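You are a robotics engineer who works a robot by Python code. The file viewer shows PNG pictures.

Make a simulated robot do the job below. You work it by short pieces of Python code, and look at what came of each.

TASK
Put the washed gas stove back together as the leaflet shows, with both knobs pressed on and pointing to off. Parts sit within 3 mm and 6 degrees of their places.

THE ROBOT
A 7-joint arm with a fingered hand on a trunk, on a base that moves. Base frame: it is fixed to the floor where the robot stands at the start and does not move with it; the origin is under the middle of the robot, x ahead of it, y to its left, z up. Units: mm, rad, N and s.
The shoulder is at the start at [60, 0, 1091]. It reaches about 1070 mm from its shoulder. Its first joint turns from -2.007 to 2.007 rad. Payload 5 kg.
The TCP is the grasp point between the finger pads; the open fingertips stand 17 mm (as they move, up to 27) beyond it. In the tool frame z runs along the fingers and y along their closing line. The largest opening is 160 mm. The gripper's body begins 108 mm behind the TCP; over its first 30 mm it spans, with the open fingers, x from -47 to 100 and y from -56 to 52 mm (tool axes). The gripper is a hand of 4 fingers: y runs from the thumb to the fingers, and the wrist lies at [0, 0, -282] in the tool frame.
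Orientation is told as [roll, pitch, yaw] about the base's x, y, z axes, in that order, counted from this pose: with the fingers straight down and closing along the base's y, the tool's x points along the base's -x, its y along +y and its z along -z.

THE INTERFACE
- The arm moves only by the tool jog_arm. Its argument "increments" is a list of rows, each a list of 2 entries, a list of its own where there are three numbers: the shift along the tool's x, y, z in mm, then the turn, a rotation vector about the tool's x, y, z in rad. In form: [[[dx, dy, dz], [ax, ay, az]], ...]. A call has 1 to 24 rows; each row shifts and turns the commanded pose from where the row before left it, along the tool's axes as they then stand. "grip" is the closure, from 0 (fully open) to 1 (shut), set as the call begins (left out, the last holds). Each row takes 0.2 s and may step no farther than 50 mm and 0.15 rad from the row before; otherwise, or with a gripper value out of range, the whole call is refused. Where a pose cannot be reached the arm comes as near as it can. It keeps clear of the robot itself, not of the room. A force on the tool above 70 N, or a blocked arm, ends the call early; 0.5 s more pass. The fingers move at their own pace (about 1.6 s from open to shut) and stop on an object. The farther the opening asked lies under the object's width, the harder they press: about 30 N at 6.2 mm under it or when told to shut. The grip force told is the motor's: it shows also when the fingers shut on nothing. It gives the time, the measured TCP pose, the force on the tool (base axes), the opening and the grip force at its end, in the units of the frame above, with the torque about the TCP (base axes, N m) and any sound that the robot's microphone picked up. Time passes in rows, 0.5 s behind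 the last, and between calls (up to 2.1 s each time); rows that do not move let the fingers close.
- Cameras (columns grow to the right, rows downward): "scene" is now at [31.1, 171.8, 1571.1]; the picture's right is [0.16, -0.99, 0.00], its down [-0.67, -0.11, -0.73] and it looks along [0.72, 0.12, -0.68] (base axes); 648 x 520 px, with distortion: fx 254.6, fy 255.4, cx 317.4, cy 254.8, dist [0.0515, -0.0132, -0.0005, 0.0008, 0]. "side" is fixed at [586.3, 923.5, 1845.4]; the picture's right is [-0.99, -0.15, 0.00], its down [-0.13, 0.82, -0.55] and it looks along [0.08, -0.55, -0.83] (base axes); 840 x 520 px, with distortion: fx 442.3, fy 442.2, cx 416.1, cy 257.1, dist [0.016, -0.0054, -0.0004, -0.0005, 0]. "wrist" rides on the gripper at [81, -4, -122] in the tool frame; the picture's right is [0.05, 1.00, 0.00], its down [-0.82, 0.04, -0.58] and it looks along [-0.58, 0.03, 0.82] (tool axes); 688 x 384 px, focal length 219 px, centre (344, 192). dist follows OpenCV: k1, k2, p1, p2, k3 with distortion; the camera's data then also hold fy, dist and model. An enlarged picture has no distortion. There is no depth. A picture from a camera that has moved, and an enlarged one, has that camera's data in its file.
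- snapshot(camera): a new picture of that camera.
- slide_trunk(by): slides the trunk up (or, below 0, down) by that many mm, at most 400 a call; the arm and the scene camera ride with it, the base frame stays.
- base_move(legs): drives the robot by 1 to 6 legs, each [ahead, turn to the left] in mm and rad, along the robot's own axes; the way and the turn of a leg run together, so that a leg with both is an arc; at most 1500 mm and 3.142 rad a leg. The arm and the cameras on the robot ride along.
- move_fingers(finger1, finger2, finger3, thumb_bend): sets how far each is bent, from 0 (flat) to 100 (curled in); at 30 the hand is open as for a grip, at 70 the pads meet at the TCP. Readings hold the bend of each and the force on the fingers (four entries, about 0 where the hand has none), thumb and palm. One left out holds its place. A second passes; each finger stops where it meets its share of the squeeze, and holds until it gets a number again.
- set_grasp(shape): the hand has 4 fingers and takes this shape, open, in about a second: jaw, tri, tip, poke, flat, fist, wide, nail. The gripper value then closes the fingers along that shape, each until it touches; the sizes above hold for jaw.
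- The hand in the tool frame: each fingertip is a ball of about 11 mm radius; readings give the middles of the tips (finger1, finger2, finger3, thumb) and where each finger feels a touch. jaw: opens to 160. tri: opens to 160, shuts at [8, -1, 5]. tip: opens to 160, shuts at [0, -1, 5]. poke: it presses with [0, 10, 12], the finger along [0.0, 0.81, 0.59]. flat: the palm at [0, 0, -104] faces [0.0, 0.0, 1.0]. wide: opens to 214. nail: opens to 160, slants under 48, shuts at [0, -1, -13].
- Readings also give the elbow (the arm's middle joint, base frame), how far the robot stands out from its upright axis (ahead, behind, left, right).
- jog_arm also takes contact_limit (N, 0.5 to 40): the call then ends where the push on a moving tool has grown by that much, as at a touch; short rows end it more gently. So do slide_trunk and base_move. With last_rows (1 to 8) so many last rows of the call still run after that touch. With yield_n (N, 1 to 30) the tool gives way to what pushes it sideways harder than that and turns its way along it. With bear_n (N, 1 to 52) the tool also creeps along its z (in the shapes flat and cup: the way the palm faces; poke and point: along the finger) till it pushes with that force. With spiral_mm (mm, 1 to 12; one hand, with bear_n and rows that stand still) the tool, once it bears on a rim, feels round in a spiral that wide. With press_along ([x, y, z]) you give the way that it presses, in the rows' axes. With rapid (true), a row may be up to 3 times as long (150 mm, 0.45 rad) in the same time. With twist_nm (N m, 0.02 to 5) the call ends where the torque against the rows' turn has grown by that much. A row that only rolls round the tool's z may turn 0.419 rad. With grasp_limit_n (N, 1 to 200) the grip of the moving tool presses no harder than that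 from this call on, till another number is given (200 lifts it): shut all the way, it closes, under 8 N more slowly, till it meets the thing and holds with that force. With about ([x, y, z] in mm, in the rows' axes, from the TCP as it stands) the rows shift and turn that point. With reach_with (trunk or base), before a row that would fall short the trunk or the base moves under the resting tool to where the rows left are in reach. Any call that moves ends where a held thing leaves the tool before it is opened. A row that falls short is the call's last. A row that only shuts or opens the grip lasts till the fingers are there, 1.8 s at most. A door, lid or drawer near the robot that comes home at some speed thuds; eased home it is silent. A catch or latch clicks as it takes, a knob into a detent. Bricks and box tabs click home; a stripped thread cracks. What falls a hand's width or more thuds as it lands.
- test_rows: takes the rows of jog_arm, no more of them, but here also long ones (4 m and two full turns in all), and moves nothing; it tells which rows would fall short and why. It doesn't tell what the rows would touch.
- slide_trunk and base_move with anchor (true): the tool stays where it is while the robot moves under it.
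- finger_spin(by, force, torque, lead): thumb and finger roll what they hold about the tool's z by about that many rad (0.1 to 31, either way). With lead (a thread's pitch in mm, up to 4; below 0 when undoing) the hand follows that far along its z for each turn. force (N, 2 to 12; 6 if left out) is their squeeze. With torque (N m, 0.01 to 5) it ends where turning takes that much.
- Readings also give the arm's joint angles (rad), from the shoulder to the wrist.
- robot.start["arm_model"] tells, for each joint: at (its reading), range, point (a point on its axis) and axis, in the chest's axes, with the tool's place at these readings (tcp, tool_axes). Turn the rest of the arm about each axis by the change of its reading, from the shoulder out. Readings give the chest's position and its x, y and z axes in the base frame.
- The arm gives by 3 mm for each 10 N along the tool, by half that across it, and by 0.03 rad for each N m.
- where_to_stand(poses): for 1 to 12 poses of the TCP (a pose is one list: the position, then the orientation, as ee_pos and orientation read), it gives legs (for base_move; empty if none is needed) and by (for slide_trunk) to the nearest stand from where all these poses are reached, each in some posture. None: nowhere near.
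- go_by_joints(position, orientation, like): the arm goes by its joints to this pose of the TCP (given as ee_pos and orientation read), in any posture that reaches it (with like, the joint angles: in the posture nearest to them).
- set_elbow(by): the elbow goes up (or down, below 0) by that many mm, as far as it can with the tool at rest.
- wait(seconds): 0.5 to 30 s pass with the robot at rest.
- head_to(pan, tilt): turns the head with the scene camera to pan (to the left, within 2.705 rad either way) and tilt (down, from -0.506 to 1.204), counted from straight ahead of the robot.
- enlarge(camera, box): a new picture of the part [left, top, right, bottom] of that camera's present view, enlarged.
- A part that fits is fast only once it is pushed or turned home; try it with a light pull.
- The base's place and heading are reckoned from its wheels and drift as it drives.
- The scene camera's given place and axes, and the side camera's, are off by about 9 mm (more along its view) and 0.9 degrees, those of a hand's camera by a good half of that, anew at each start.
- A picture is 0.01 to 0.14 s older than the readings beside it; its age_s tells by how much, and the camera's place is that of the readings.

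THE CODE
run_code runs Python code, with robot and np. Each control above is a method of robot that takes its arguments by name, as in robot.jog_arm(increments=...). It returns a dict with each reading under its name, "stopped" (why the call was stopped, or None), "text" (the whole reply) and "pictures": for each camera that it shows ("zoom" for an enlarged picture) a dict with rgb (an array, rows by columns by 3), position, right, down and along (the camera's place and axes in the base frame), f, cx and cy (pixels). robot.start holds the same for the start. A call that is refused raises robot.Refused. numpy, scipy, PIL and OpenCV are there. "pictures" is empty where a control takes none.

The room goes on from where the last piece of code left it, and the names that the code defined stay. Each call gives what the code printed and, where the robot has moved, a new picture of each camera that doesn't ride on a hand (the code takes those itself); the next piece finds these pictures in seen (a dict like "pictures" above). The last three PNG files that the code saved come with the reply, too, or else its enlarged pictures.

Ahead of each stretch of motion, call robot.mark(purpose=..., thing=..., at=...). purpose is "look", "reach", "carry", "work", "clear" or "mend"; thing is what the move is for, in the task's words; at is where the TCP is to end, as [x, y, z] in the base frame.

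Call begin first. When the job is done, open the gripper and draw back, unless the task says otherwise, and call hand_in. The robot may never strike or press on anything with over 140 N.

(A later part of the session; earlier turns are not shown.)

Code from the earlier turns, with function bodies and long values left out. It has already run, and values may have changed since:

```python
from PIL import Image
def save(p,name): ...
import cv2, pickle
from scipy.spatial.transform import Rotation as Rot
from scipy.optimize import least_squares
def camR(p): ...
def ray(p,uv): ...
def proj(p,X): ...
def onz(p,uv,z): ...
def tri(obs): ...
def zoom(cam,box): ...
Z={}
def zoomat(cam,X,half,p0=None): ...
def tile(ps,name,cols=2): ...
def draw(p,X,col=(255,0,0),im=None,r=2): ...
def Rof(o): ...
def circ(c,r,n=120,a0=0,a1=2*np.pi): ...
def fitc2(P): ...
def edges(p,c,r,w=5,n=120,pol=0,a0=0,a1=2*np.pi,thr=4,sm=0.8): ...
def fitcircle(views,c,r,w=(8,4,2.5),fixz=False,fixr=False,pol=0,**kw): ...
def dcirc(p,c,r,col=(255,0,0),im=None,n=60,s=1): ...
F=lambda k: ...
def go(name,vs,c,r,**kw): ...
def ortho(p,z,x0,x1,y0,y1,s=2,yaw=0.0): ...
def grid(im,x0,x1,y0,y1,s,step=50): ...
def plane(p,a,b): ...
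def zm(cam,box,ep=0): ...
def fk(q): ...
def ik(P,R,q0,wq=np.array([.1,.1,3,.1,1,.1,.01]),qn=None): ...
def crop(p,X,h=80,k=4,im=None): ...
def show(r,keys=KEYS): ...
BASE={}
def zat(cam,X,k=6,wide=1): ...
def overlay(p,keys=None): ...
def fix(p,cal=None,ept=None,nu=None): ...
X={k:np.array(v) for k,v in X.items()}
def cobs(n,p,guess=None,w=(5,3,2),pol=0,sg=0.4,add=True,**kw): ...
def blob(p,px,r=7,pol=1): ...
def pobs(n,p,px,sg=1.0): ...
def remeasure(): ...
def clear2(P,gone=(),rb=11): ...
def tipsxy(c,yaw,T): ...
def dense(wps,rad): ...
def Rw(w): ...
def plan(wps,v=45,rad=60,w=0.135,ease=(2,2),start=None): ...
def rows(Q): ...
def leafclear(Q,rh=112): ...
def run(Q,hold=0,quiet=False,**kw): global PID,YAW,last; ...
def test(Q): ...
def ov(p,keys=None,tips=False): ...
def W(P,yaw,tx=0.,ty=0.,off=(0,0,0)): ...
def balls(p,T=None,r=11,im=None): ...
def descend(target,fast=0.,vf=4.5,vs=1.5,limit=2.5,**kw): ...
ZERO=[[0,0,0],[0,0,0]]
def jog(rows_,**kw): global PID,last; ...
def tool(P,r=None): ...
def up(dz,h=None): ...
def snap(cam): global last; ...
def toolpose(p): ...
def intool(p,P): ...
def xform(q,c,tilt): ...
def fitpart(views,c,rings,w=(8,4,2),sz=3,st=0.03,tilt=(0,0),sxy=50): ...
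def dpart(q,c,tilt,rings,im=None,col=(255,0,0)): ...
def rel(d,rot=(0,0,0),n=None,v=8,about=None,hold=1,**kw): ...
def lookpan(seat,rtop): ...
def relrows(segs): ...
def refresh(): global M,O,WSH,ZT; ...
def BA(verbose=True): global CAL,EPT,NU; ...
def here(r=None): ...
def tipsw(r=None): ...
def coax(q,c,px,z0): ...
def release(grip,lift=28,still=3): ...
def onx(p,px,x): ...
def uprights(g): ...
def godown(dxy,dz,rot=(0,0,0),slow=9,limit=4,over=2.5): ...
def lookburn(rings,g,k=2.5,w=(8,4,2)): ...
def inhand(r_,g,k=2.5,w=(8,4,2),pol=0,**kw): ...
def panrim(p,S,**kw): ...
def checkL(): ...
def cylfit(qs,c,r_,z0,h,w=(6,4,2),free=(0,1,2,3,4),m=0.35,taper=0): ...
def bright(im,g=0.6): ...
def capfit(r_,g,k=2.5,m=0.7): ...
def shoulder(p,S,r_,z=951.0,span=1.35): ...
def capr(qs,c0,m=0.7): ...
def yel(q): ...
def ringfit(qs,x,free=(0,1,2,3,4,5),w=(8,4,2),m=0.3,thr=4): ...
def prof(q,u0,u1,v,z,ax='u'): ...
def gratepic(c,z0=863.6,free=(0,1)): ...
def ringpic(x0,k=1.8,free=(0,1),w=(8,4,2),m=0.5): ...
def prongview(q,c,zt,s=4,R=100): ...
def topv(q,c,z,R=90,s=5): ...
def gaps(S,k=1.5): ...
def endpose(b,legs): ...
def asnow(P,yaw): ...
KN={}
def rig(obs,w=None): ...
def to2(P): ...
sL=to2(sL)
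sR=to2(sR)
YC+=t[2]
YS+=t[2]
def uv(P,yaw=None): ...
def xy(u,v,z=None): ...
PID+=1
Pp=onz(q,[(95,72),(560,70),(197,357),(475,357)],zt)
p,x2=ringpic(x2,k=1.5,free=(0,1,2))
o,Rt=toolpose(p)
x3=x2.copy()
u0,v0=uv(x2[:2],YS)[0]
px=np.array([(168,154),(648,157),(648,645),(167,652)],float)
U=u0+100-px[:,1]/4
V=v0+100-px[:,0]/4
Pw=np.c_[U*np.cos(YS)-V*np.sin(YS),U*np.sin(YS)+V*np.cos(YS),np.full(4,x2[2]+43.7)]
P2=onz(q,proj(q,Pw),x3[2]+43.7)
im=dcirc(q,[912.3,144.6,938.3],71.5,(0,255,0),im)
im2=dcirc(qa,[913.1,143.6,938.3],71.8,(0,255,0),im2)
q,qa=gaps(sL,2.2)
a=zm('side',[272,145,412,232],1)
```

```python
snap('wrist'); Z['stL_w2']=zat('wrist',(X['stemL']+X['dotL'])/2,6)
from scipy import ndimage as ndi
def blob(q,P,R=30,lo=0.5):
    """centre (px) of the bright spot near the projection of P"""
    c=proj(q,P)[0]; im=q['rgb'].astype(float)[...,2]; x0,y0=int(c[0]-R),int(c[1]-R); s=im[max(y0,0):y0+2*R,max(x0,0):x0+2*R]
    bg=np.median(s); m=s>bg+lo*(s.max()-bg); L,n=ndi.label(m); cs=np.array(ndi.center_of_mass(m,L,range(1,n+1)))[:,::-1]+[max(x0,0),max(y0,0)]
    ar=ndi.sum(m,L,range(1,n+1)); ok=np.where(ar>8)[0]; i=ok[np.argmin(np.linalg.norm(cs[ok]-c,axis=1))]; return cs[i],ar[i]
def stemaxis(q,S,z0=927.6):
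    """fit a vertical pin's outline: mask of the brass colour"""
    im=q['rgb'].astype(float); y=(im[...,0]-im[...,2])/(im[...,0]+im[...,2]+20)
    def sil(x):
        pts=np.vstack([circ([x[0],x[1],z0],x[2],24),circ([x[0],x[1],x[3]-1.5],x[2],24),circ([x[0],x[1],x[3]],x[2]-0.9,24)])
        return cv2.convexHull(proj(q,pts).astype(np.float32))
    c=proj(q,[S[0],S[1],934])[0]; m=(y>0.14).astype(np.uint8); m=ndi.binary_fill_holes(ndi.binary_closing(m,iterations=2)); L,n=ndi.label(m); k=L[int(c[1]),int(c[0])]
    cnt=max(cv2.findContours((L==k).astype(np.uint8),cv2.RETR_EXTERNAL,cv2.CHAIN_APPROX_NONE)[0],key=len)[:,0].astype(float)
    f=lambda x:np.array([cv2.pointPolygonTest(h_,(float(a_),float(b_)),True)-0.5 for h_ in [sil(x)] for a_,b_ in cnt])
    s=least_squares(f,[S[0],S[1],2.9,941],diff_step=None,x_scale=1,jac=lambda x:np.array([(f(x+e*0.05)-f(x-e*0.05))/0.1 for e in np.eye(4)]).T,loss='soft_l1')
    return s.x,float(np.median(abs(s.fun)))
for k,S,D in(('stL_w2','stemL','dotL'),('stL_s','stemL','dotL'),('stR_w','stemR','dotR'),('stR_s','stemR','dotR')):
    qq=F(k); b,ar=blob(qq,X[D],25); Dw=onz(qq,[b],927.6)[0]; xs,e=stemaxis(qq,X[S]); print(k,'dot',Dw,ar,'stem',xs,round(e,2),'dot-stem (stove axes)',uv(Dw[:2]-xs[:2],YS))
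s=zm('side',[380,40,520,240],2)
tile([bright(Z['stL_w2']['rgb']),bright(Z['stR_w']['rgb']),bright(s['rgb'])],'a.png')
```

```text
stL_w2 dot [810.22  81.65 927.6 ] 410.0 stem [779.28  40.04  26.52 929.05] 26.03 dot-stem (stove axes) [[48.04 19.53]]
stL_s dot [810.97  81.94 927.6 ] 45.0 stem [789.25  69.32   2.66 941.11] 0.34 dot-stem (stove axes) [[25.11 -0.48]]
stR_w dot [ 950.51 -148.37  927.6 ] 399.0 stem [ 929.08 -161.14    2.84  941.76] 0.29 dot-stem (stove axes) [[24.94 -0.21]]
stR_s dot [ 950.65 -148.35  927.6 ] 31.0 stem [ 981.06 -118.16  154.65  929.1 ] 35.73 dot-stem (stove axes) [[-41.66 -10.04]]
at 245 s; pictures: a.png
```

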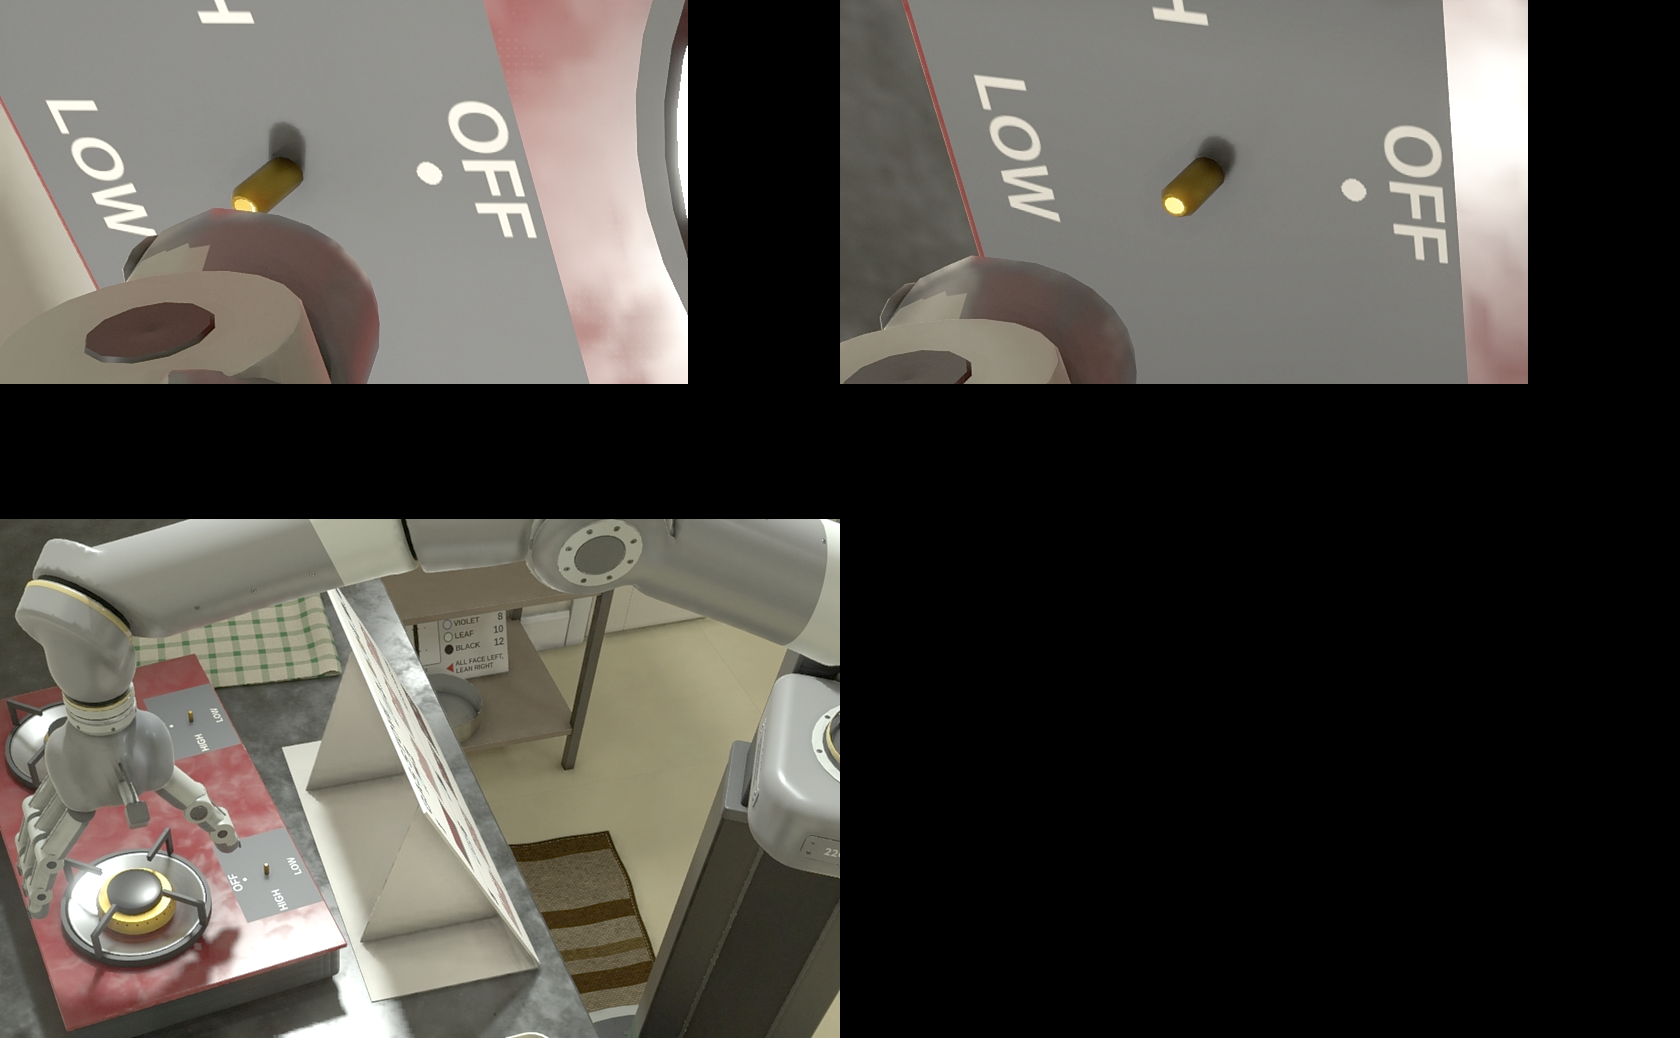

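```python
from scipy.spatial import cKDTree
X['stemL']=np.array([789.3,68.9,941.5]); X['stemR']=np.array([929.1,-161.2,941.5])
def seg(a,b,n=12): return np.linspace(np.array(a,float),np.array(b,float),n)
def trif(a,b,c,n=30):
    return np.array([a+(b-a)*i/n+(c-a)*j/n for i in range(n+1) for j in range(n+1-i)])
a_,b_,c_,d_=[X[k] for k in('lTL','lTR','lBR','lBL')]
OB={'leaflet':np.vstack([trif(a_,b_,c_,70),trif(a_,c_,d_,70)]+[trif(xy(483,v,862),xy(674,v,862),xy(608,v,1080)) for v in(-190,-440)])}
gr=[]
for S in(sL,sR):
    gr+=[circ([S[0],S[1],939],78,100)]
    for k in range(4):
        e=np.array([np.cos(YS+np.pi/4+k*np.pi/2),np.sin(YS+np.pi/4+k*np.pi/2),0]); B=np.r_[S[:2],0]
        gr+=[seg(B+82*e+[0,0,939],B+82*e+[0,0,971]),seg(B+82*e+[0,0,971],B+36*e+[0,0,971])]
OB['grates']=np.vstack(gr)
OB['rim']=np.vstack([seg(xy(520,-17,874),xy(855,-1,874),120),seg(xy(504,5,874),xy(482,470,874),150),[xy(526-22*np.cos(t),4-22*np.sin(t),874) for t in np.linspace(0,1.57,12)]])
e1=np.array([np.cos(YS),np.sin(YS),0]); e2=np.array([-np.sin(YS),np.cos(YS),0])
OB['stove']=np.array([X['cFL']+e1*i-e2*j for i in np.arange(0,300,6) for j in np.arange(0,520,6)])
TREE={k:cKDTree(v) for k,v in OB.items()}
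def handpts(sp=(124,-15),w=46):
    P=[]
    for x in(30,-30): P+=[(p_,13) for p_ in np.vstack([seg([x,35,-110],[x,sp[0]-25,sp[1]-55],6),seg([x,sp[0]-25,sp[1]-55],[x,sp[0],sp[1]],6)])]
    for s in(1,-1): P+=[(p_,13) for p_ in np.vstack([seg([0,35*s,-110],[0,s*(w/2+42),-55],6),seg([0,s*(w/2+42),-55],[0,s*(w/2+12),5],6)])]
    P+=[(np.array([0,0,z]),58) for z in(-140,-170,-200)]+[(np.array([0,0,z]),55) for z in(-240,-282)]+[(np.array([84,-4,-128]),22),(np.array([-58,0,-175]),24)]
    return np.array([p_ for p_,r_ in P]),np.array([r_ for p_,r_ in P])
def handclear(Q,**kw):
    P,r_=handpts(**kw); Q=np.atleast_2d(Q); D=np.vstack([np.linspace(a,b,3)[:-1] for a,b in zip(Q[:-1],Q[1:])]+[Q[-1:]]); out={}
    for k,t_ in TREE.items(): out[k]=round(float(min((t_.query(q[:3]+P@Rw(q).T)[0]-r_).min() for q in D)),1)
    return out
phi2yaw=lambda ph:np.radians(ph-90)+YC
for n,ph,S in(('k1',-75,'stemR'),('k2',-160,'stemL')):
    c=KN[n]['c']; yp=phi2yaw(ph); yq=yp+(YS-KN[n]['ang']); print(n,np.degrees(yq-YC)+90)
    for sp in((124,-15),(100,2),(80,7)):
        print('  ',sp,'pick',handclear(W([c[0],c[1],884.5],yp),sp=sp),'place',handclear(W([X[S][0],X[S][1],949],yq),sp=sp))
y1=phi2yaw(-75); c=KN['k1']['c']
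T=W([c[0],c[1],912],y1,-0.015,0,off=(0,-1,0))
wp=[W(xy(760,20,1012),phi2yaw(-40)), up(60,T), T]
Q=plan(wp,rad=[90,50],ease=(2,3)); test(Q); print(handclear(Q),handclear(Q[:5],w=160)); print(np.c_[uv(Q[:,:3]),np.degrees(Q[:,3]-YC)+90].round(0))
```

```text
k1 -125.69999999999999
   (124, -15) pick {'leaflet': 80.8, 'grates': 172.7, 'rim': 9.1, 'stove': 57.9} place {'leaflet': 82.8, 'grates': 32.9, 'rim': 467.9, 'stove': 4.1}
   (100, 2) pick {'leaflet': 91.2, 'grates': 196.2, 'rim': 9.1, 'stove': 86.6} place {'leaflet': 82.8, 'grates': 32.9, 'rim': 467.9, 'stove': 4.1}
   (80, 7) pick {'leaflet': 91.2, 'grates': 214.1, 'rim': 3.6, 'stove': 106.7} place {'leaflet': 82.8, 'grates': 32.9, 'rim': 467.9, 'stove': 1.9}
k2 -84.9
   (124, -15) pick {'leaflet': 48.2, 'grates': 262.5, 'rim': 11.0, 'stove': 142.1} place {'leaflet': 39.7, 'grates': 56.9, 'rim': 206.8, 'stove': 4.0}
   (100, 2) pick {'leaflet': 48.2, 'grates': 262.5, 'rim': 11.0, 'stove': 142.1} place {'leaflet': 39.7, 'grates': 54.7, 'rim': 206.8, 'stove': 4.0}
   (80, 7) pick {'leaflet': 48.2, 'grates': 262.5, 'rim': 2.7, 'stove': 142.1} place {'leaflet': 39.7, 'grates': 47.7, 'rim': 206.8, 'stove': 1.9}
14 rows; leaflet clearance 34.4 | every row is in reach
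{'leaflet': 57.5, 'grates': 24.2, 'rim': 26.2, 'stove': 51.5} {'leaflet': 93.6, 'grates': 25.7, 'rim': 137.0, 'stove': 67.4}
[[ 896. -217. 1014.    5.]
 [ 889. -204. 1014.    2.]
 [ 874. -179. 1013.   -3.]
 [ 852. -140. 1013.  -10.]
 [ 830. -102. 1013.  -17.]
 [ 808.  -64. 1013.  -24.]
 [ 785.  -28. 1011.  -32.]
 [ 760.   -1. 1008.  -39.]
 [ 734.   18. 1003.  -47.]
 [ 707.   29.  995.  -55.]
 [ 679.   35.  987.  -62.]
 [ 651.   40.  972.  -70.]
 [ 634.   43.  945.  -74.]
 [ 631.   43.  923.  -75.]
 [ 631.   43.  912.  -75.]]
at 245 s; pictures: scene, side
```

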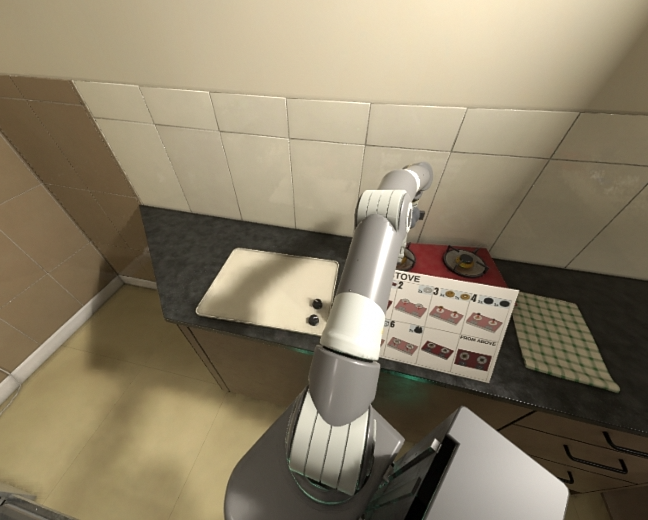

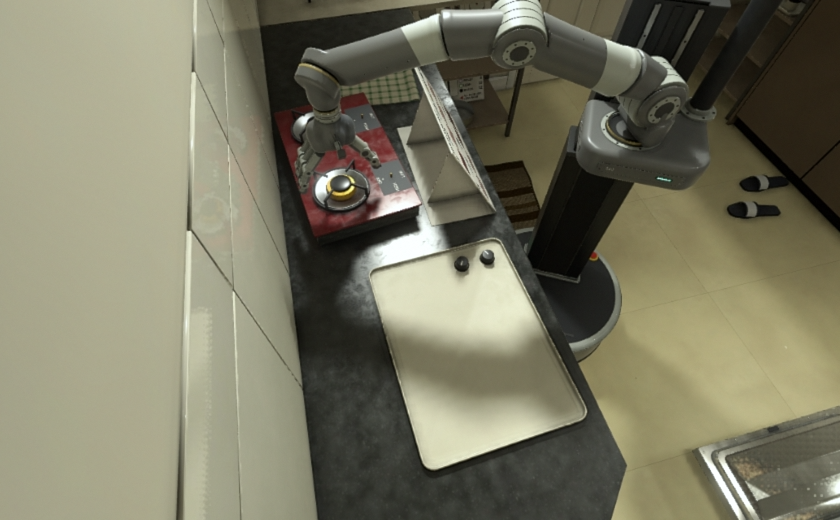

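```python
robot.mark(purpose='reach',thing='first knob',at=[float(c[0]),float(c[1]),885])
last=robot.set_grasp(shape='tip'); PID+=1
run(Q,grip=0.70)
def knobpic(c0,k=3.5,z0=None,sz=3,st=0.002):
    """c0: expected middle of the knob's underside"""
    snap('wrist'); p=zat('wrist',np.array(c0)+[0,0,11],k); q=fix(p); c0=np.array(c0,float)
    az=np.arctan2(*(q['position'][:2]-c0[:2])[::-1])
    R_=[(19.85,0,1,az-0.9,az+0.9,[0]),(15.65,21.2,1,az+np.pi-0.9,az+np.pi+0.9,[0])]
    c,t,e=fitpart([q],c0,R_,w=(14,8,4,2),sz=sz,st=st); print('knob',c,t*100,e,'in tool',intool(p,c)[0],'tcp',here())
    return p,q,c,t
def mark(q,c):
    im=q['rgb'].astype(float).mean(2); top=np.array(c)+[0,0,21.7]
    m=np.zeros(im.shape,np.uint8); cv2.fillPoly(m,[proj(q,circ(top,15.0,40)).round().astype(np.int32)],1)
    g=cv2.morphologyEx(im.astype(np.float32),cv2.MORPH_TOPHAT,np.ones((25,25),np.uint8))*m; L,n=ndi.label(g>0.55*g.max()); i=1+np.argmax(ndi.sum(g,L,range(1,n+1)))
    yy,xx=np.nonzero(L==i); P=onz(q,np.c_[xx,yy].astype(float),top[2])[:,:2]; m_=P.mean(0); w,v=np.linalg.eigh(np.cov(P.T)); d=v[:,1]*np.sign(v[:,1]@(m_-top[:2]))
    a1=np.arctan2(d[1],d[0]); a2=np.arctan2(*(m_-top[:2])[::-1]); print('mark: axis %.1f, from centre %.1f deg; size'%(np.degrees(a1),np.degrees(a2)),np.sqrt(12*w).round(1),'r %.1f'%np.linalg.norm(m_-top[:2]))
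    return a1
p,q,ck,tk=knobpic([c[0],c[1],863.6]); am=mark(q,ck)
Image.fromarray(bright(balls(p,im=dpart(q,ck,tk,[(19.85,0),(15.65,21.2)])))).save('a.png')
```

```text
{'clock': 249.2, 'stopped': None, 'ee_pos': [559.2, 289.4, 911.8], 'orientation': [0.011, -0.001, -2.469], 'ft_force': [0.0, 0.3, 0.2], 'wrist_torque': [-0.01, 0.0, 0.02], 'gripper_width': 48.2, 'grip_force': 0.0, 'bend': [1.0, 58.0, 1.0, 58.0], 'finger forces': [0.0, 0.0, 0.1, 0.0, 0.0, 0.1], 'fingertips': [[30.2, 124.7, -14.7], [-0.4, 34.5, 5.6], [-29.6, 124.6, -14.2], [1.2, -36.5, 3.5]], 'joint angles': [0.295, 0.667, -0.545, 2.03, 0.398, 0.7, 0.942], 'elbow': [317.4, 222.2, 1496.2], 'robot x, y, heading': [183.9, -74.0, 1.458], 'chest position': [184.9, -76.6, 1213.5]}
err [ 0.66 -0.22 -0.21] [-2.   2.5  3.3] mrad
knob [557.88 290.54 862.13] [-0. -0.] 0.02 in tool [-1.52 -1.96 48.48] tcp [559.97 290.34 910.62  -2.47  -0.01  -0.01]
mark: axis 81.8, from centre 84.6 deg; size [ 2.9 14.1] r 6.8
at 249 s; pictures: scene, side, a.png
```

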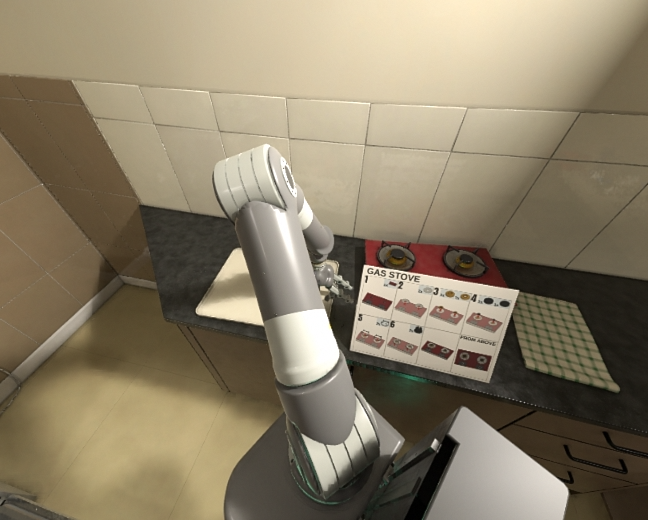

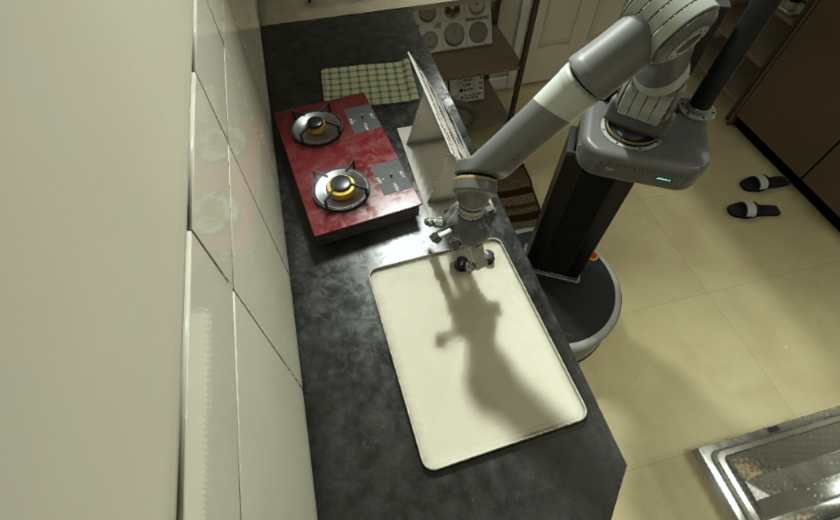

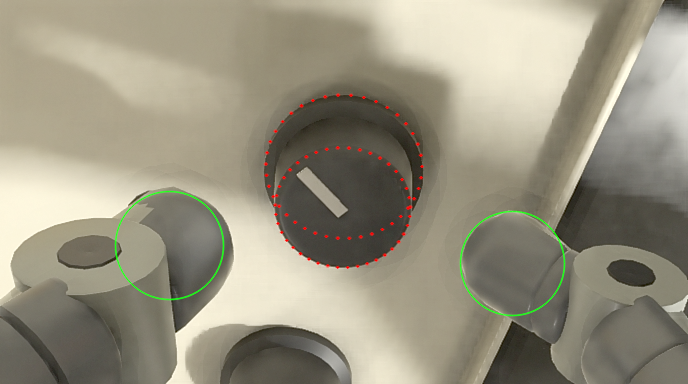

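```python
h=here(); tg=W(ck,h[3],-0.015,0,off=(0.2,0,20.5)); d=tg[:3]-h[:3]; print(d)
jog(relrows([([d[0],d[1],-14],2),([0,0,d[2]+14],3)]),contact_limit=None) if False else jog(relrows([([d[0],d[1],-14],2),([0,0,d[2]+14],3)]))
p,q,ck2,tk=knobpic(ck); g=intool(p,ck2)[0]
if abs(g[0])<2 and abs(g[1])<3 and 18.5<g[2]<22.5 and abs(last['ft_force'][2])<3:
    jog([[[round(float(g[0]-0.2),2),round(float(g[1]),2),0],[0,0,0]]]+[ZERO]*6,grip=1,grasp_limit_n=14)
    if last['grip_force']>9 and last['gripper_width']>22:
        robot.mark(purpose='carry',thing='first knob',at=[929,-161,950])
        jog(relrows([([0,0,6],2),([0,0,18],2)]))
    p,q,ck2,tk=knobpic(here()[:3]+Rw(here())@np.array([0.2,0,20.5]),st=0.1); am=mark(q,ck2)
a=zat('side',ck2,6)
tile([bright(balls(p,im=dpart(q,ck2,tk,[(19.85,0),(15.65,21.2)]))),bright(a['rgb'])],'a.png')
```

```text
[ -2.43   0.31 -28.  ]
{'clock': 250.6, 'stopped': None, 'ee_pos': [556.3, 289.5, 883.8], 'orientation': [0.011, 0.001, -2.469], 'ft_force': [-0.1, -0.4, 0.5], 'wrist_torque': [0.05, 0.01, 0.03], 'gripper_width': 48.0, 'grip_force': 0.0, 'bend': [1.0, 58.0, 1.0, 58.0], 'finger forces': [0.0, 0.0, 0.0, 0.0, 0.1, 0.0], 'fingertips': [[30.2, 124.7, -14.7], [-0.4, 34.5, 5.6], [-29.6, 124.6, -14.2], [1.2, -36.5, 3.5]]}
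knob [558.01 290.38 863.52] [-0. -0.] 0.02 in tool [-0.29 -0.16 20.73] tcp [558.21 290.64 884.25  -2.47  -0.01  -0.01]
{'clock': 253.1, 'stopped': None, 'ee_pos': [554.5, 289.1, 881.8], 'orientation': [0.011, 0.001, -2.469], 'ft_force': [0.2, 0.0, 0.3], 'wrist_torque': [-0.01, 0.03, 0.0], 'gripper_width': 28.7, 'grip_force': 13.9, 'bend': [24.0, 64.0, 20.0, 62.0], 'finger forces': [0.0, 12.1, 0.0, 0.0, 12.7, 0.1], 'fingertips': [[29.9, 98.2, 3.0], [0.3, 22.2, 5.9], [-29.5, 102.3, 0.9], [0.0, -28.5, 3.7]], 'touch': [None, [1.1, 15.1, 6.3], None, [-1.3, -18.0, 5.8]]}
{'clock': 254.4, 'stopped': None, 'ee_pos': [556.0, 288.7, 905.9], 'orientation': [0.011, 0.001, -2.469], 'ft_force': [0.3, 0.1, 0.3], 'wrist_torque': [0.01, 0.01, 0.0], 'gripper_width': 28.6, 'grip_force': 13.8, 'bend': [27.0, 64.0, 26.0, 62.0], 'finger forces': [0.0, 12.3, 0.0, 0.1, 12.1, 0.1], 'fingertips': [[30.1, 95.1, 3.0], [0.3, 22.2, 5.9], [-29.7, 96.0, 3.9], [0.0, -28.5, 3.7]], 'touch': [None, [1.6, 16.1, 6.3], None, [-0.1, -17.8, 6.3]]}
knob [553.43 289.84 881.89] [ 5.12 -8.68] 0.03 in tool [-2.01 -1.04 25.33] tcp [555.45 290.53 907.23  -2.47  -0.01  -0.01]
mark: axis 85.8, from centre 93.1 deg; size [ 3.1 11.9] r 5.7
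at 254 s; pictures: scene, side, a.png
```

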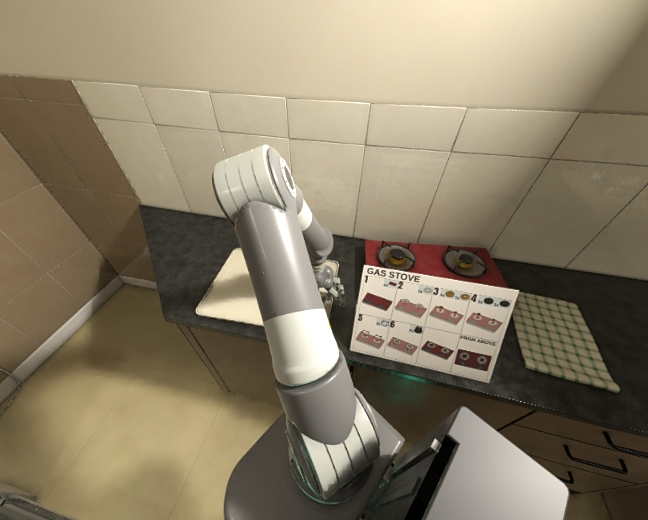

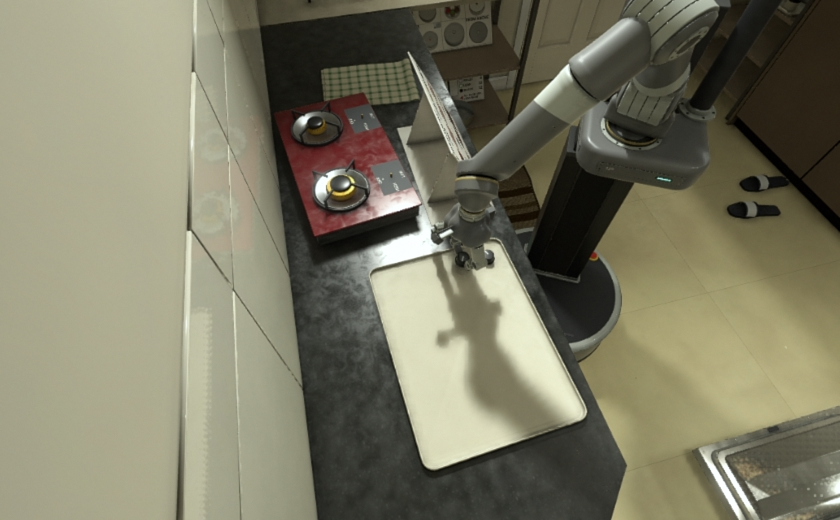

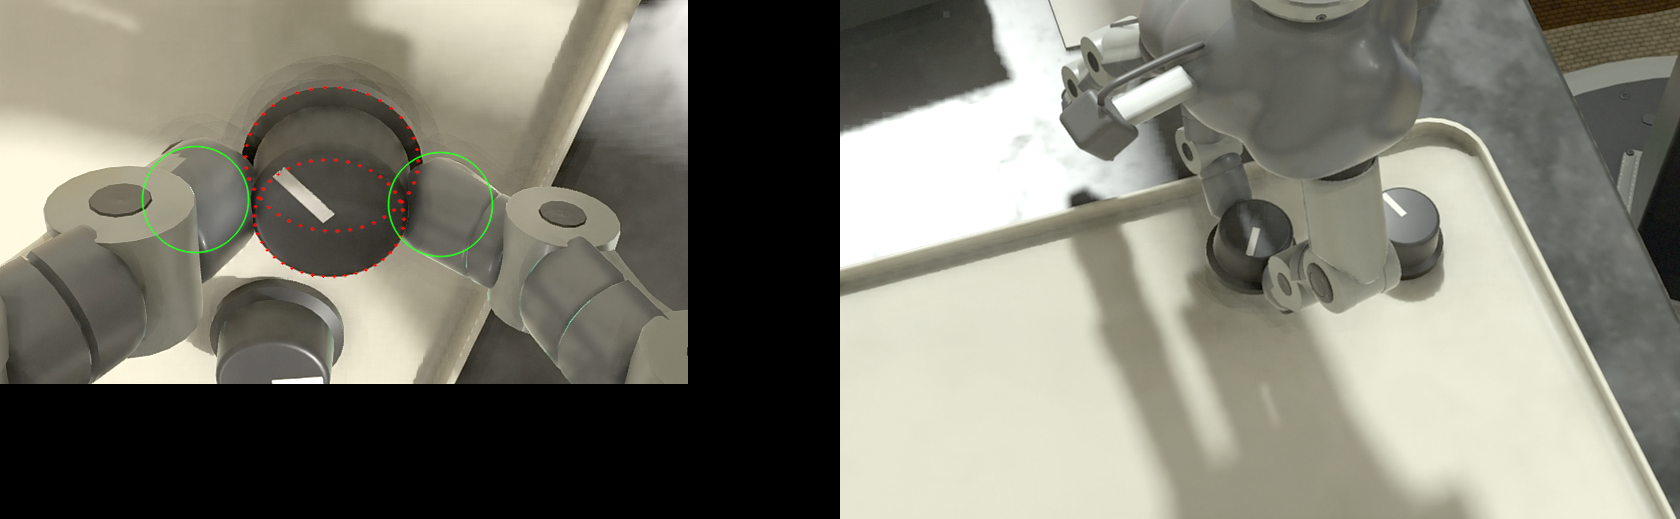

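```python
o,Rt=toolpose(p); c0=o+Rt@np.array([0,-1.5,20.7])
az=np.arctan2(*(q['position'][:2]-c0[:2])[::-1])
R_=[(19.85,0,1,az-1.15,az+1.15,[0]),(15.65,21.2,1,az+np.pi-1.0,az+np.pi+1.0,[0])]
for sz in(0.05,0.3,1):
    c_,t_,e=fitpart([q],c0,R_,w=(10,6,3,2),sz=sz,st=0.1); print(sz,c_,t_*100,e,intool(p,c_),'axis in tool',(Rt.T@Rot.from_rotvec([*t_,0]).apply([0,0,-1.]))[:2]*100)
qa=fix(a); aa=np.arctan2(*(qa['position'][:2]-c0[:2])[::-1])
R2=[(19.85,0,1,aa-1.3,aa+0.3,[0]),(15.65,21.2,1,aa+np.pi-1.2,aa+np.pi+1.3,[0])]
c_s,t_s,e=fitpart([qa],c0,R2,w=(10,6,3,2),sz=0.3,st=0.1); print('side',c_s,t_s*100,e)
c_,t_,e=fitpart([q],c0,R_,w=(10,6,3,2),sz=0.05,st=0.1); am=mark(q,c_)
pz=zat('wrist',c0+[0,0,11],6); qz=fix(pz)
qq=dict(qa); qq['rgb']=dpart(qa,c_s,t_s,[(19.85,0),(15.65,21.2)])
tile([cv2.resize(bright(dpart(qz,c_,t_,[(19.85,0),(15.65,21.2)]),0.5),None,fx=1.5,fy=1.5),bright(crop(qq,c0+[0,0,11],70,4)['rgb'])],'a.png')
```

```text
0.05 [553.7  289.95 882.07] [  5.72 -10.66] 0.06 [[-1.74 -0.95 25.15]] axis in tool [11.84  0.95]
0.3 [553.7  289.95 882.07] [  5.72 -10.66] 0.06 [[-1.74 -0.95 25.15]] axis in tool [11.84  0.95]
1 [553.7  289.95 882.07] [  5.72 -10.66] 0.06 [[-1.74 -0.95 25.15]] axis in tool [11.84  0.95]
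side [556.23 291.13 886.51] [-0.12  7.96] 0.08
mark: axis 85.8, from centre 94.9 deg; size [ 3.1 11.9] r 5.7
at 254 s; pictures: none, as the robot has not moved
```

```python
def kfit(q,c0,t0=(0,0),free=(0,1,3,4),w=(10,6,3,2),span=(1.15,1.0),rf=19.85,rt=15.65,ht=21.2):
    x=np.r_[c0,t0].astype(float); free=list(free); az=np.arctan2(*(q['position'][:2]-x[:2])[::-1])
    for ww in w:
        qq=xform(q,x[:3],x[3:]); E=[(edges(qq,[0,0,0],rf,ww,pol=1,a0=az-span[0],a1=az+span[0],n=80),rf,0),(edges(qq,[0,0,ht],rt,ww,pol=1,a0=az+np.pi-span[1],a1=az+np.pi+span[1],n=80),rt,ht)]
        def f(y):
            z=x.copy(); z[free]=y; qq=xform(q,z[:3],z[3:]); return np.concatenate([np.linalg.norm(onz(qq,e,dz)[:,:2],axis=1)-r_ for e,r_,dz in E if len(e)])
        s=least_squares(f,x[free],loss='cauchy',f_scale=0.15,x_scale=np.array([1,1,1,.01,.01])[free]); x[free]=s.x
    return x[:3],x[3:],round(float(np.median(abs(s.fun))),3)
def axis_tool(p,t_): return (toolpose(p)[1].T@Rot.from_rotvec([*t_,0]).apply([0,0,-1.]))[:2]
for zz in(19.5,20.7,22,23.5,25):
    c_,t_,e=kfit(qz,o+Rt@np.array([0,-1.5,zz])); print(zz,t_*100,e,intool(p,c_)[0],axis_tool(p,t_)*100)
c_,t_,e=kfit(qz,c0)
qq=dict(qa); qq['rgb']=dpart(qa,c_,t_,[(19.85,0),(15.65,21.2)])
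tile([cv2.resize(bright(dpart(qz,c_,t_,[(19.85,0),(15.65,21.2)]),0.5),None,fx=1.4,fy=1.4),bright(crop(qq,c0+[0,0,11],70,4)['rgb'])],'a.png')
```

```text
19.5 [-11.09  23.52] 0.07 [-1.96 -1.82 19.5 ] [-25.05  -7.14]
20.7 [-8.61 21.3 ] 0.081 [-2.35 -1.87 20.69] [-21.86  -7.71]
22 [28.88 -1.67] 0.089 [ 0.73 -2.48 21.99] [ 19.02 -22.41]
23.5 [-2.6  5. ] 0.098 [-2.22 -1.23 23.5 ] [-5.56 -2.33]
25 [ 10.   -27.77] 0.051 [ 0.45 -0.99 25.01] [27.5   8.19]
at 254 s; pictures: a.png
```

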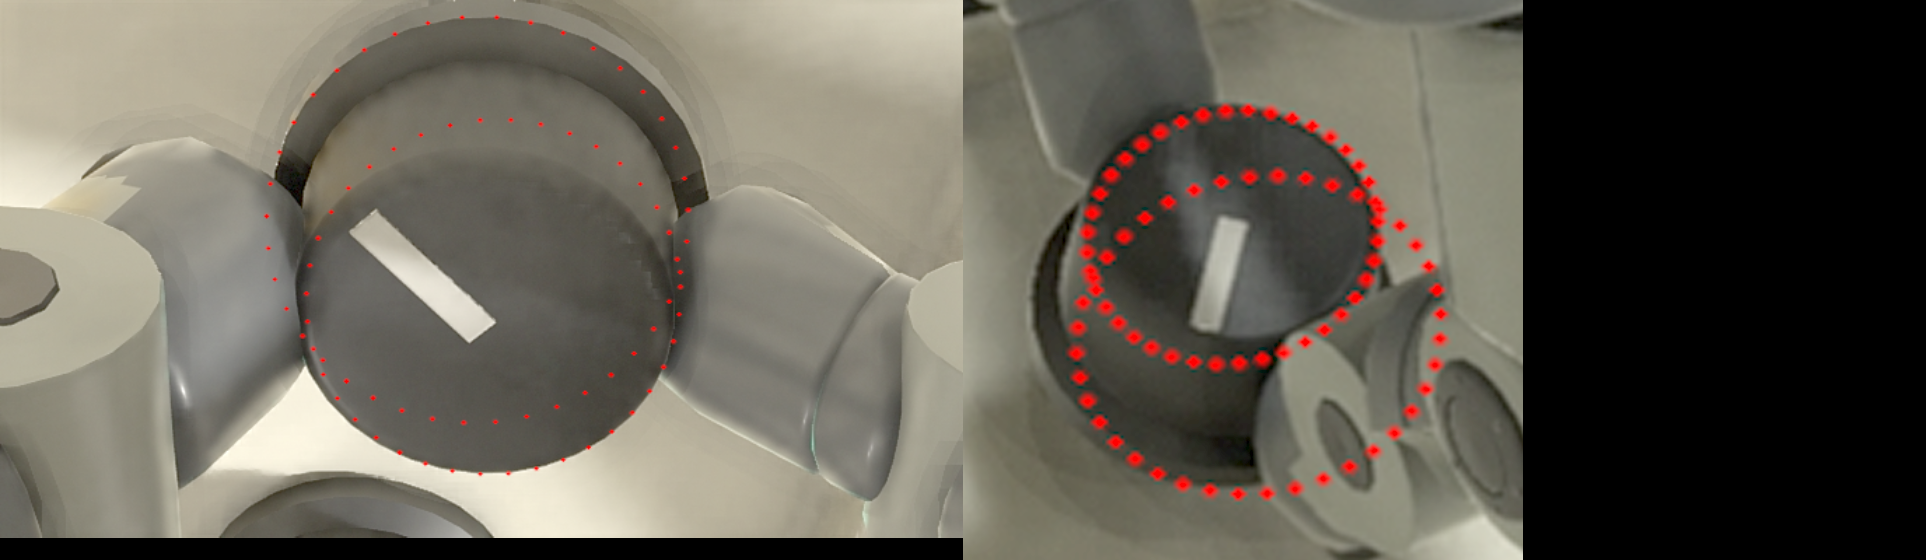

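```python
KR=[(19.85,0,0,1.15),(19.85,3.0,0,1.1),(17.0,6.0,0,1.0),(15.65,21.2,1,1.0)]
def kfit(q,c0,t0=(0,0),free=(0,1,3,4),w=(5,4,3,2),rings=KR):
    x=np.r_[c0,t0].astype(float); free=list(free); az=np.arctan2(*(q['position'][:2]-x[:2])[::-1])
    for ww in w:
        qq=xform(q,x[:3],x[3:]); E=[(edges(qq,[0,0,dz],r_,ww,pol=0,a0=az+far*np.pi-sp,a1=az+far*np.pi+sp,n=60,thr=2.5),r_,dz) for r_,dz,far,sp in rings]
        def f(y,cat=True):
            z=x.copy(); z[free]=y; qq=xform(q,z[:3],z[3:]); L=[np.linalg.norm(onz(qq,e,dz)[:,:2],axis=1)-r_ for e,r_,dz in E if len(e)]
            return np.concatenate(L) if cat else L
        s=least_squares(f,x[free],loss='cauchy',f_scale=0.15,x_scale=np.array([1,1,1,.01,.01])[free]); x[free]=s.x
    return x[:3],x[3:],[(len(l),round(float(np.median(l)),2),round(float(np.median(abs(l))),2)) for l in f(s.x,False)]
pz=zat('wrist',c0+[0,0,9],5); qz=fix(pz)
top=onz(fix(p),[(329,218)],c0[2]+21.7)[0]; print(intool(p,top))
for zz in(19.5,20.7,22):
    c1=np.r_[top[:2],(o+Rt@np.array([0,-1.5,zz]))[2]]; 
    c_,t_,e=kfit(qz,c1,free=(0,1),w=(8,5,3)); print(zz,'level',e,intool(p,c_)[0])
    c_,t_,e=kfit(qz,c_); print(zz,t_*100,e,intool(p,c_)[0],axis_tool(p,t_)*100)
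c_,t_,e=kfit(qz,np.r_[top[:2],c0[2]],free=(0,1),w=(8,5,3)); c_,t_,e=kfit(qz,c_,free=(0,1,2,3,4)); print('all free',t_*100,e,intool(p,c_)[0],axis_tool(p,t_)*100)
rr=[k[:2] for k in KR]
qq=dict(qa); qq['rgb']=dpart(qa,c_,t_,[rr[0],rr[3]])
tile([cv2.resize(bright(dpart(qz,c_,t_,rr),0.5),None,fx=1.4,fy=1.4),bright(crop(qq,c0+[0,0,11],70,4)['rgb'])],'a.png')
```

```text
[[ 0.15 -1.05 -1.  ]]
19.5 level [(35, 0.07, 0.08), (60, -0.29, 0.29), (29, -0.14, 0.14), (55, -0.36, 0.36)] [ 1.15 -1.02 19.51]
19.5 [-8.92  2.3 ] [(35, 0.04, 0.05), (31, -0.28, 0.28), (31, -0.31, 0.31), (52, -0.05, 0.07)] [ 0.63 -0.52 19.51] [-7.39  4.29]
20.7 level [(34, 0.2, 0.21), (60, -0.21, 0.21), (30, -0.03, 0.03), (60, -0.05, 0.05)] [ 0.56 -1.13 20.7 ]
20.7 [ 0.55 -5.36] [(36, 0.05, 0.05), (60, -0.22, 0.22), (32, 0.03, 0.04), (60, -0.03, 0.04)] [ 1.02 -0.8  20.71] [4.5  1.68]
22 level [(23, 0.37, 0.4), (60, 0.05, 0.05), (29, 0.19, 0.19), (60, 0.09, 0.09)] [-0.28 -1.12 22.  ]
22 [ 1.41 -0.09] [(6, 0.11, 0.23), (60, 0.04, 0.04), (29, 0.2, 0.2), (60, 0.09, 0.09)] [-0.19 -1.23 22.  ] [ 0.91 -2.28]
all free [ 0.94 -6.01] [(34, 0.13, 0.13), (60, -0.11, 0.11), (31, 0.12, 0.12), (60, -0.0, 0.04)] [ 0.83 -0.78 21.09] [5.25 1.77]
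at 254 s; pictures: a.png
```

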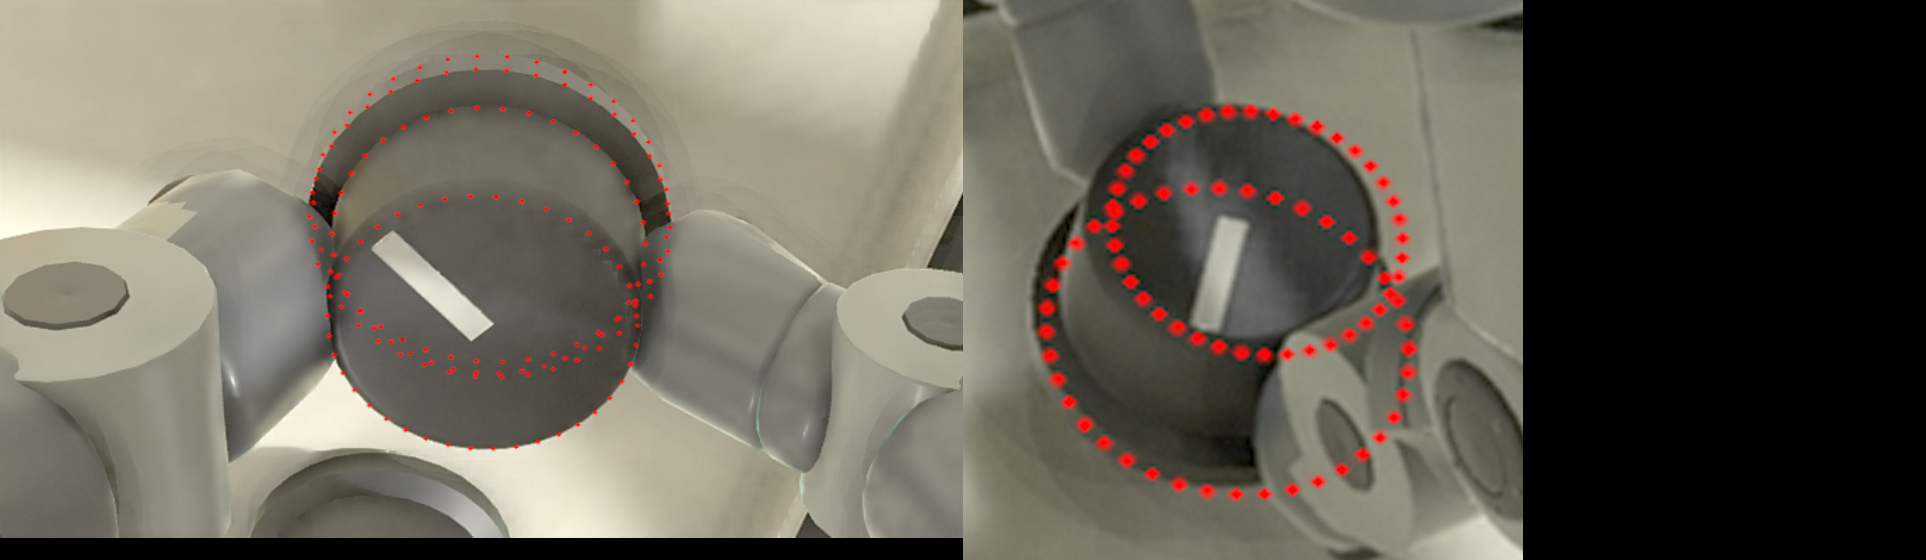

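```python
ck,_,e=kfit(qz,np.r_[top[:2],c0[2]],free=(0,1),w=(8,5,3)); kOff=intool(p,ck)[0]; print(kOff)
def mark(q,c,th=0.35):
    im=q['rgb'].astype(float).mean(2); top=np.array(c)+[0,0,21.7]
    m=np.zeros(im.shape,np.uint8); cv2.fillPoly(m,[proj(q,circ(top,14.6,40)).round().astype(np.int32)],1)
    g=cv2.morphologyEx(im.astype(np.float32),cv2.MORPH_TOPHAT,np.ones((31,31),np.uint8))*m; L,n=ndi.label(g>th*g.max()); i=1+np.argmax(ndi.sum(g,L,range(1,n+1)))
    yy,xx=np.nonzero(L==i); P=onz(q,np.c_[xx,yy].astype(float),top[2])[:,:2]; m_=P.mean(0); w,v=np.linalg.eigh(np.cov(P.T)); d=v[:,1]*np.sign(v[:,1]@(m_-top[:2]))
    a1=np.arctan2(d[1],d[0]); a2=np.arctan2(*(m_-top[:2])[::-1]); print('mark: axis %.1f, from centre %.1f deg; size'%(np.degrees(a1),np.degrees(a2)),np.sqrt(12*w).round(1),'r %.1f'%np.linalg.norm(m_-top[:2]))
    return a1
am=mark(qz,ck)
Pm=onz(qz,np.array([(383,241),(482,331.5)])/1.4,ck[2]+21.7); print(np.degrees(np.arctan2(*(Pm[0]-Pm[1])[1::-1])))
h=here(); yq=h[3]+YS-am; lean=Rof([0,0,h[3]]).T@np.r_[h[4:],0]; print(np.degrees(yq-YC)+90,lean)
S=X['stemR']; T=W([S[0],S[1],947.5],yq,lean[0],lean[1],off=kOff)
wp=[up(60), W(xy(790,-10,1010),h[3]-0.15,-0.015), W(xy(812,-260,1015),h[3]-0.5,-0.015), W(xy(795,-500,1005),yq,-0.015), T]
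Q=plan(wp,v=44,rad=[50,110,100,40],ease=(2,3)); test(Q); print(handclear(Q,sp=(95,4),w=30)); print(np.c_[uv(Q[:,:3]),np.degrees(Q[:,3]-YC)+90].round(0))
```

```text
[ 0.56 -1.13 20.7 ]
mark: axis 83.5, from centre 87.9 deg; size [ 3.1 14.3] r 7.1
83.68408573045629
-127.30615139157035 [-0.01  0.    0.  ]
20 rows; leaflet clearance 30.6 | every row is in reach
{'leaflet': 77.5, 'grates': 25.8, 'rim': 28.7, 'stove': 22.9}
[[ 629.   45.  907.  -75.]
 [ 629.   45.  921.  -75.]
 [ 634.   43.  948.  -75.]
 [ 663.   33.  975.  -77.]
 [ 701.   21.  986.  -79.]
 [ 738.    4.  996.  -81.]
 [ 767.  -24. 1004.  -84.]
 [ 787.  -60. 1009.  -87.]
 [ 797. -100. 1012.  -91.]
 [ 802. -141. 1013.  -94.]
 [ 805. -183. 1013.  -98.]
 [ 807. -224. 1014. -101.]
 [ 808. -266. 1013. -105.]
 [ 808. -307. 1013. -108.]
 [ 806. -349. 1011. -112.]
 [ 803. -390. 1010. -117.]
 [ 800. -432. 1008. -121.]
 [ 797. -473. 1005. -125.]
 [ 793. -501.  993. -127.]
 [ 790. -514.  977. -127.]
 [ 789. -519.  968. -127.]]
at 254 s; pictures: scene, side
```

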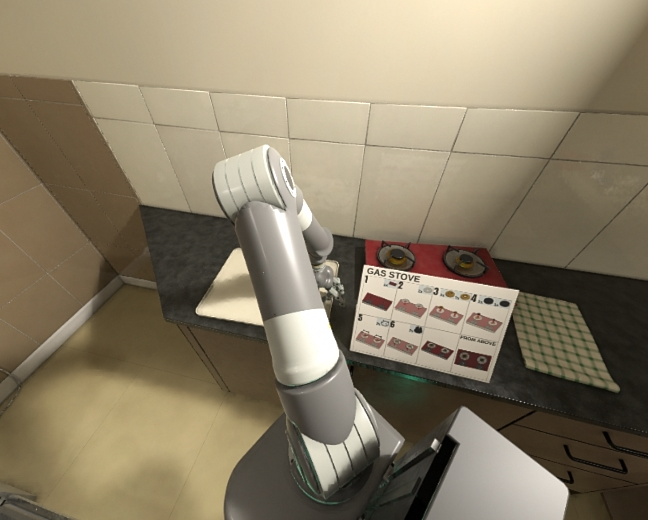

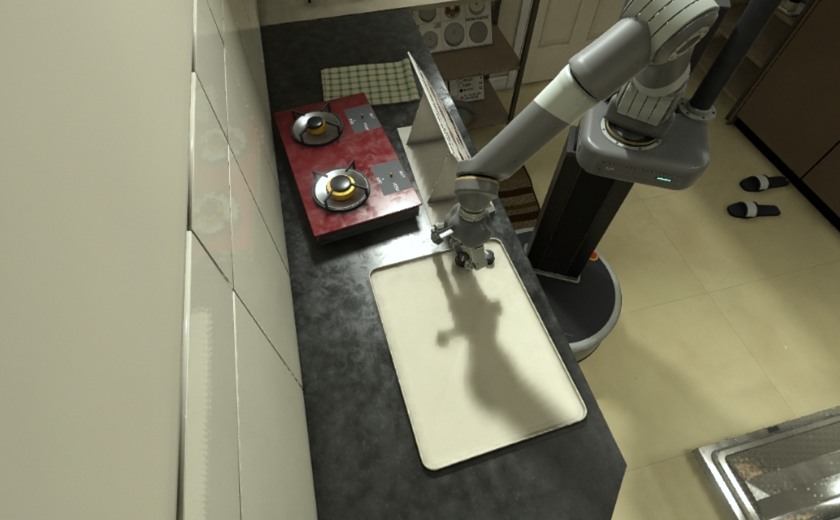

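```python
run(Q)
def aim(S,D,kOff,k=4):
    snap('wrist'); o,Rt=toolpose(BASE['wrist']); c0=o+Rt@kOff
    p=zat('wrist',c0+[0,0,0],k); q=fix(p)
    c,_,e=kfit(q,c0,free=(0,1),w=(6,4,3,2)); b,ar=blob(q,X[D],30); Dw=onz(q,[b],927.6)[0]; St=Dw-25*e1+0.15*e2
    print('knob',c,e,'tool',intool(p,c)[0]); print('dot',Dw,ar,'stem',St,'map',X[S],'stem-knob',(St-c)[:2],'tcp',here()); am=mark(q,c); print('mark off OFF by %.1f deg'%np.degrees(am-YS))
    a=zat('side',c,6); qa=fix(a)
    im=dpart(q,c,(0,0),[KR[0][:2],KR[3][:2]]); im=draw(q,[Dw],(0,255,0),im)
    tile([cv2.resize(bright(im,0.55),None,fx=1.4,fy=1.4),bright(crop(qa,c,80,4)['rgb'],0.55)],'a.png')
    return p,c,St,am
p,ck,St,am=aim('stemR','dotR',kOff)
```

```text
{'clock': 258.9, 'stopped': None, 'ee_pos': [926.7, -163.6, 966.2], 'orientation': [0.013, -0.003, 2.902], 'ft_force': [-0.7, 0.2, -0.1], 'wrist_torque': [-0.01, -0.02, -0.01], 'gripper_width': 28.5, 'grip_force': 14.2, 'bend': [27.0, 64.0, 27.0, 62.0], 'finger forces': [0.1, 12.1, 0.0, 0.1, 11.7, 0.0], 'fingertips': [[30.1, 95.1, 3.0], [-0.4, 23.0, 5.8], [-29.6, 94.9, 4.5], [0.4, -27.0, 3.6]], 'joint angles': [1.384, 1.227, -0.747, 0.778, 0.241, 1.576, 0.906], 'elbow': [571.0, -15.9, 1316.7], 'robot x, y, heading': [183.9, -74.0, 1.458], 'chest position': [185.2, -76.7, 1213.5]}
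err [-1.64 -1.69 -2.02] [-1.3  0.2  3.4] mrad
knob [ 930.22 -161.96  947.72] [(36, 0.11, 0.12), (42, -0.21, 0.21), (55, 0.02, 0.03), (60, -0.27, 0.27)] tool [ 0.98 -0.5  20.71]
dot [ 949.2  -148.05  927.6 ] 316.0 stem [ 927.75 -160.89  927.6 ] map [ 929.1 -161.2  941.5] stem-knob [-2.47  1.06] tcp [ 929.23 -161.98  968.43   -3.38   -0.01    0.  ]
mark: axis 31.5, from centre 33.5 deg; size [ 3.1 14.3] r 7.0
mark off OFF by 0.3 deg
at 259 s; pictures: scene, side, a.png
```

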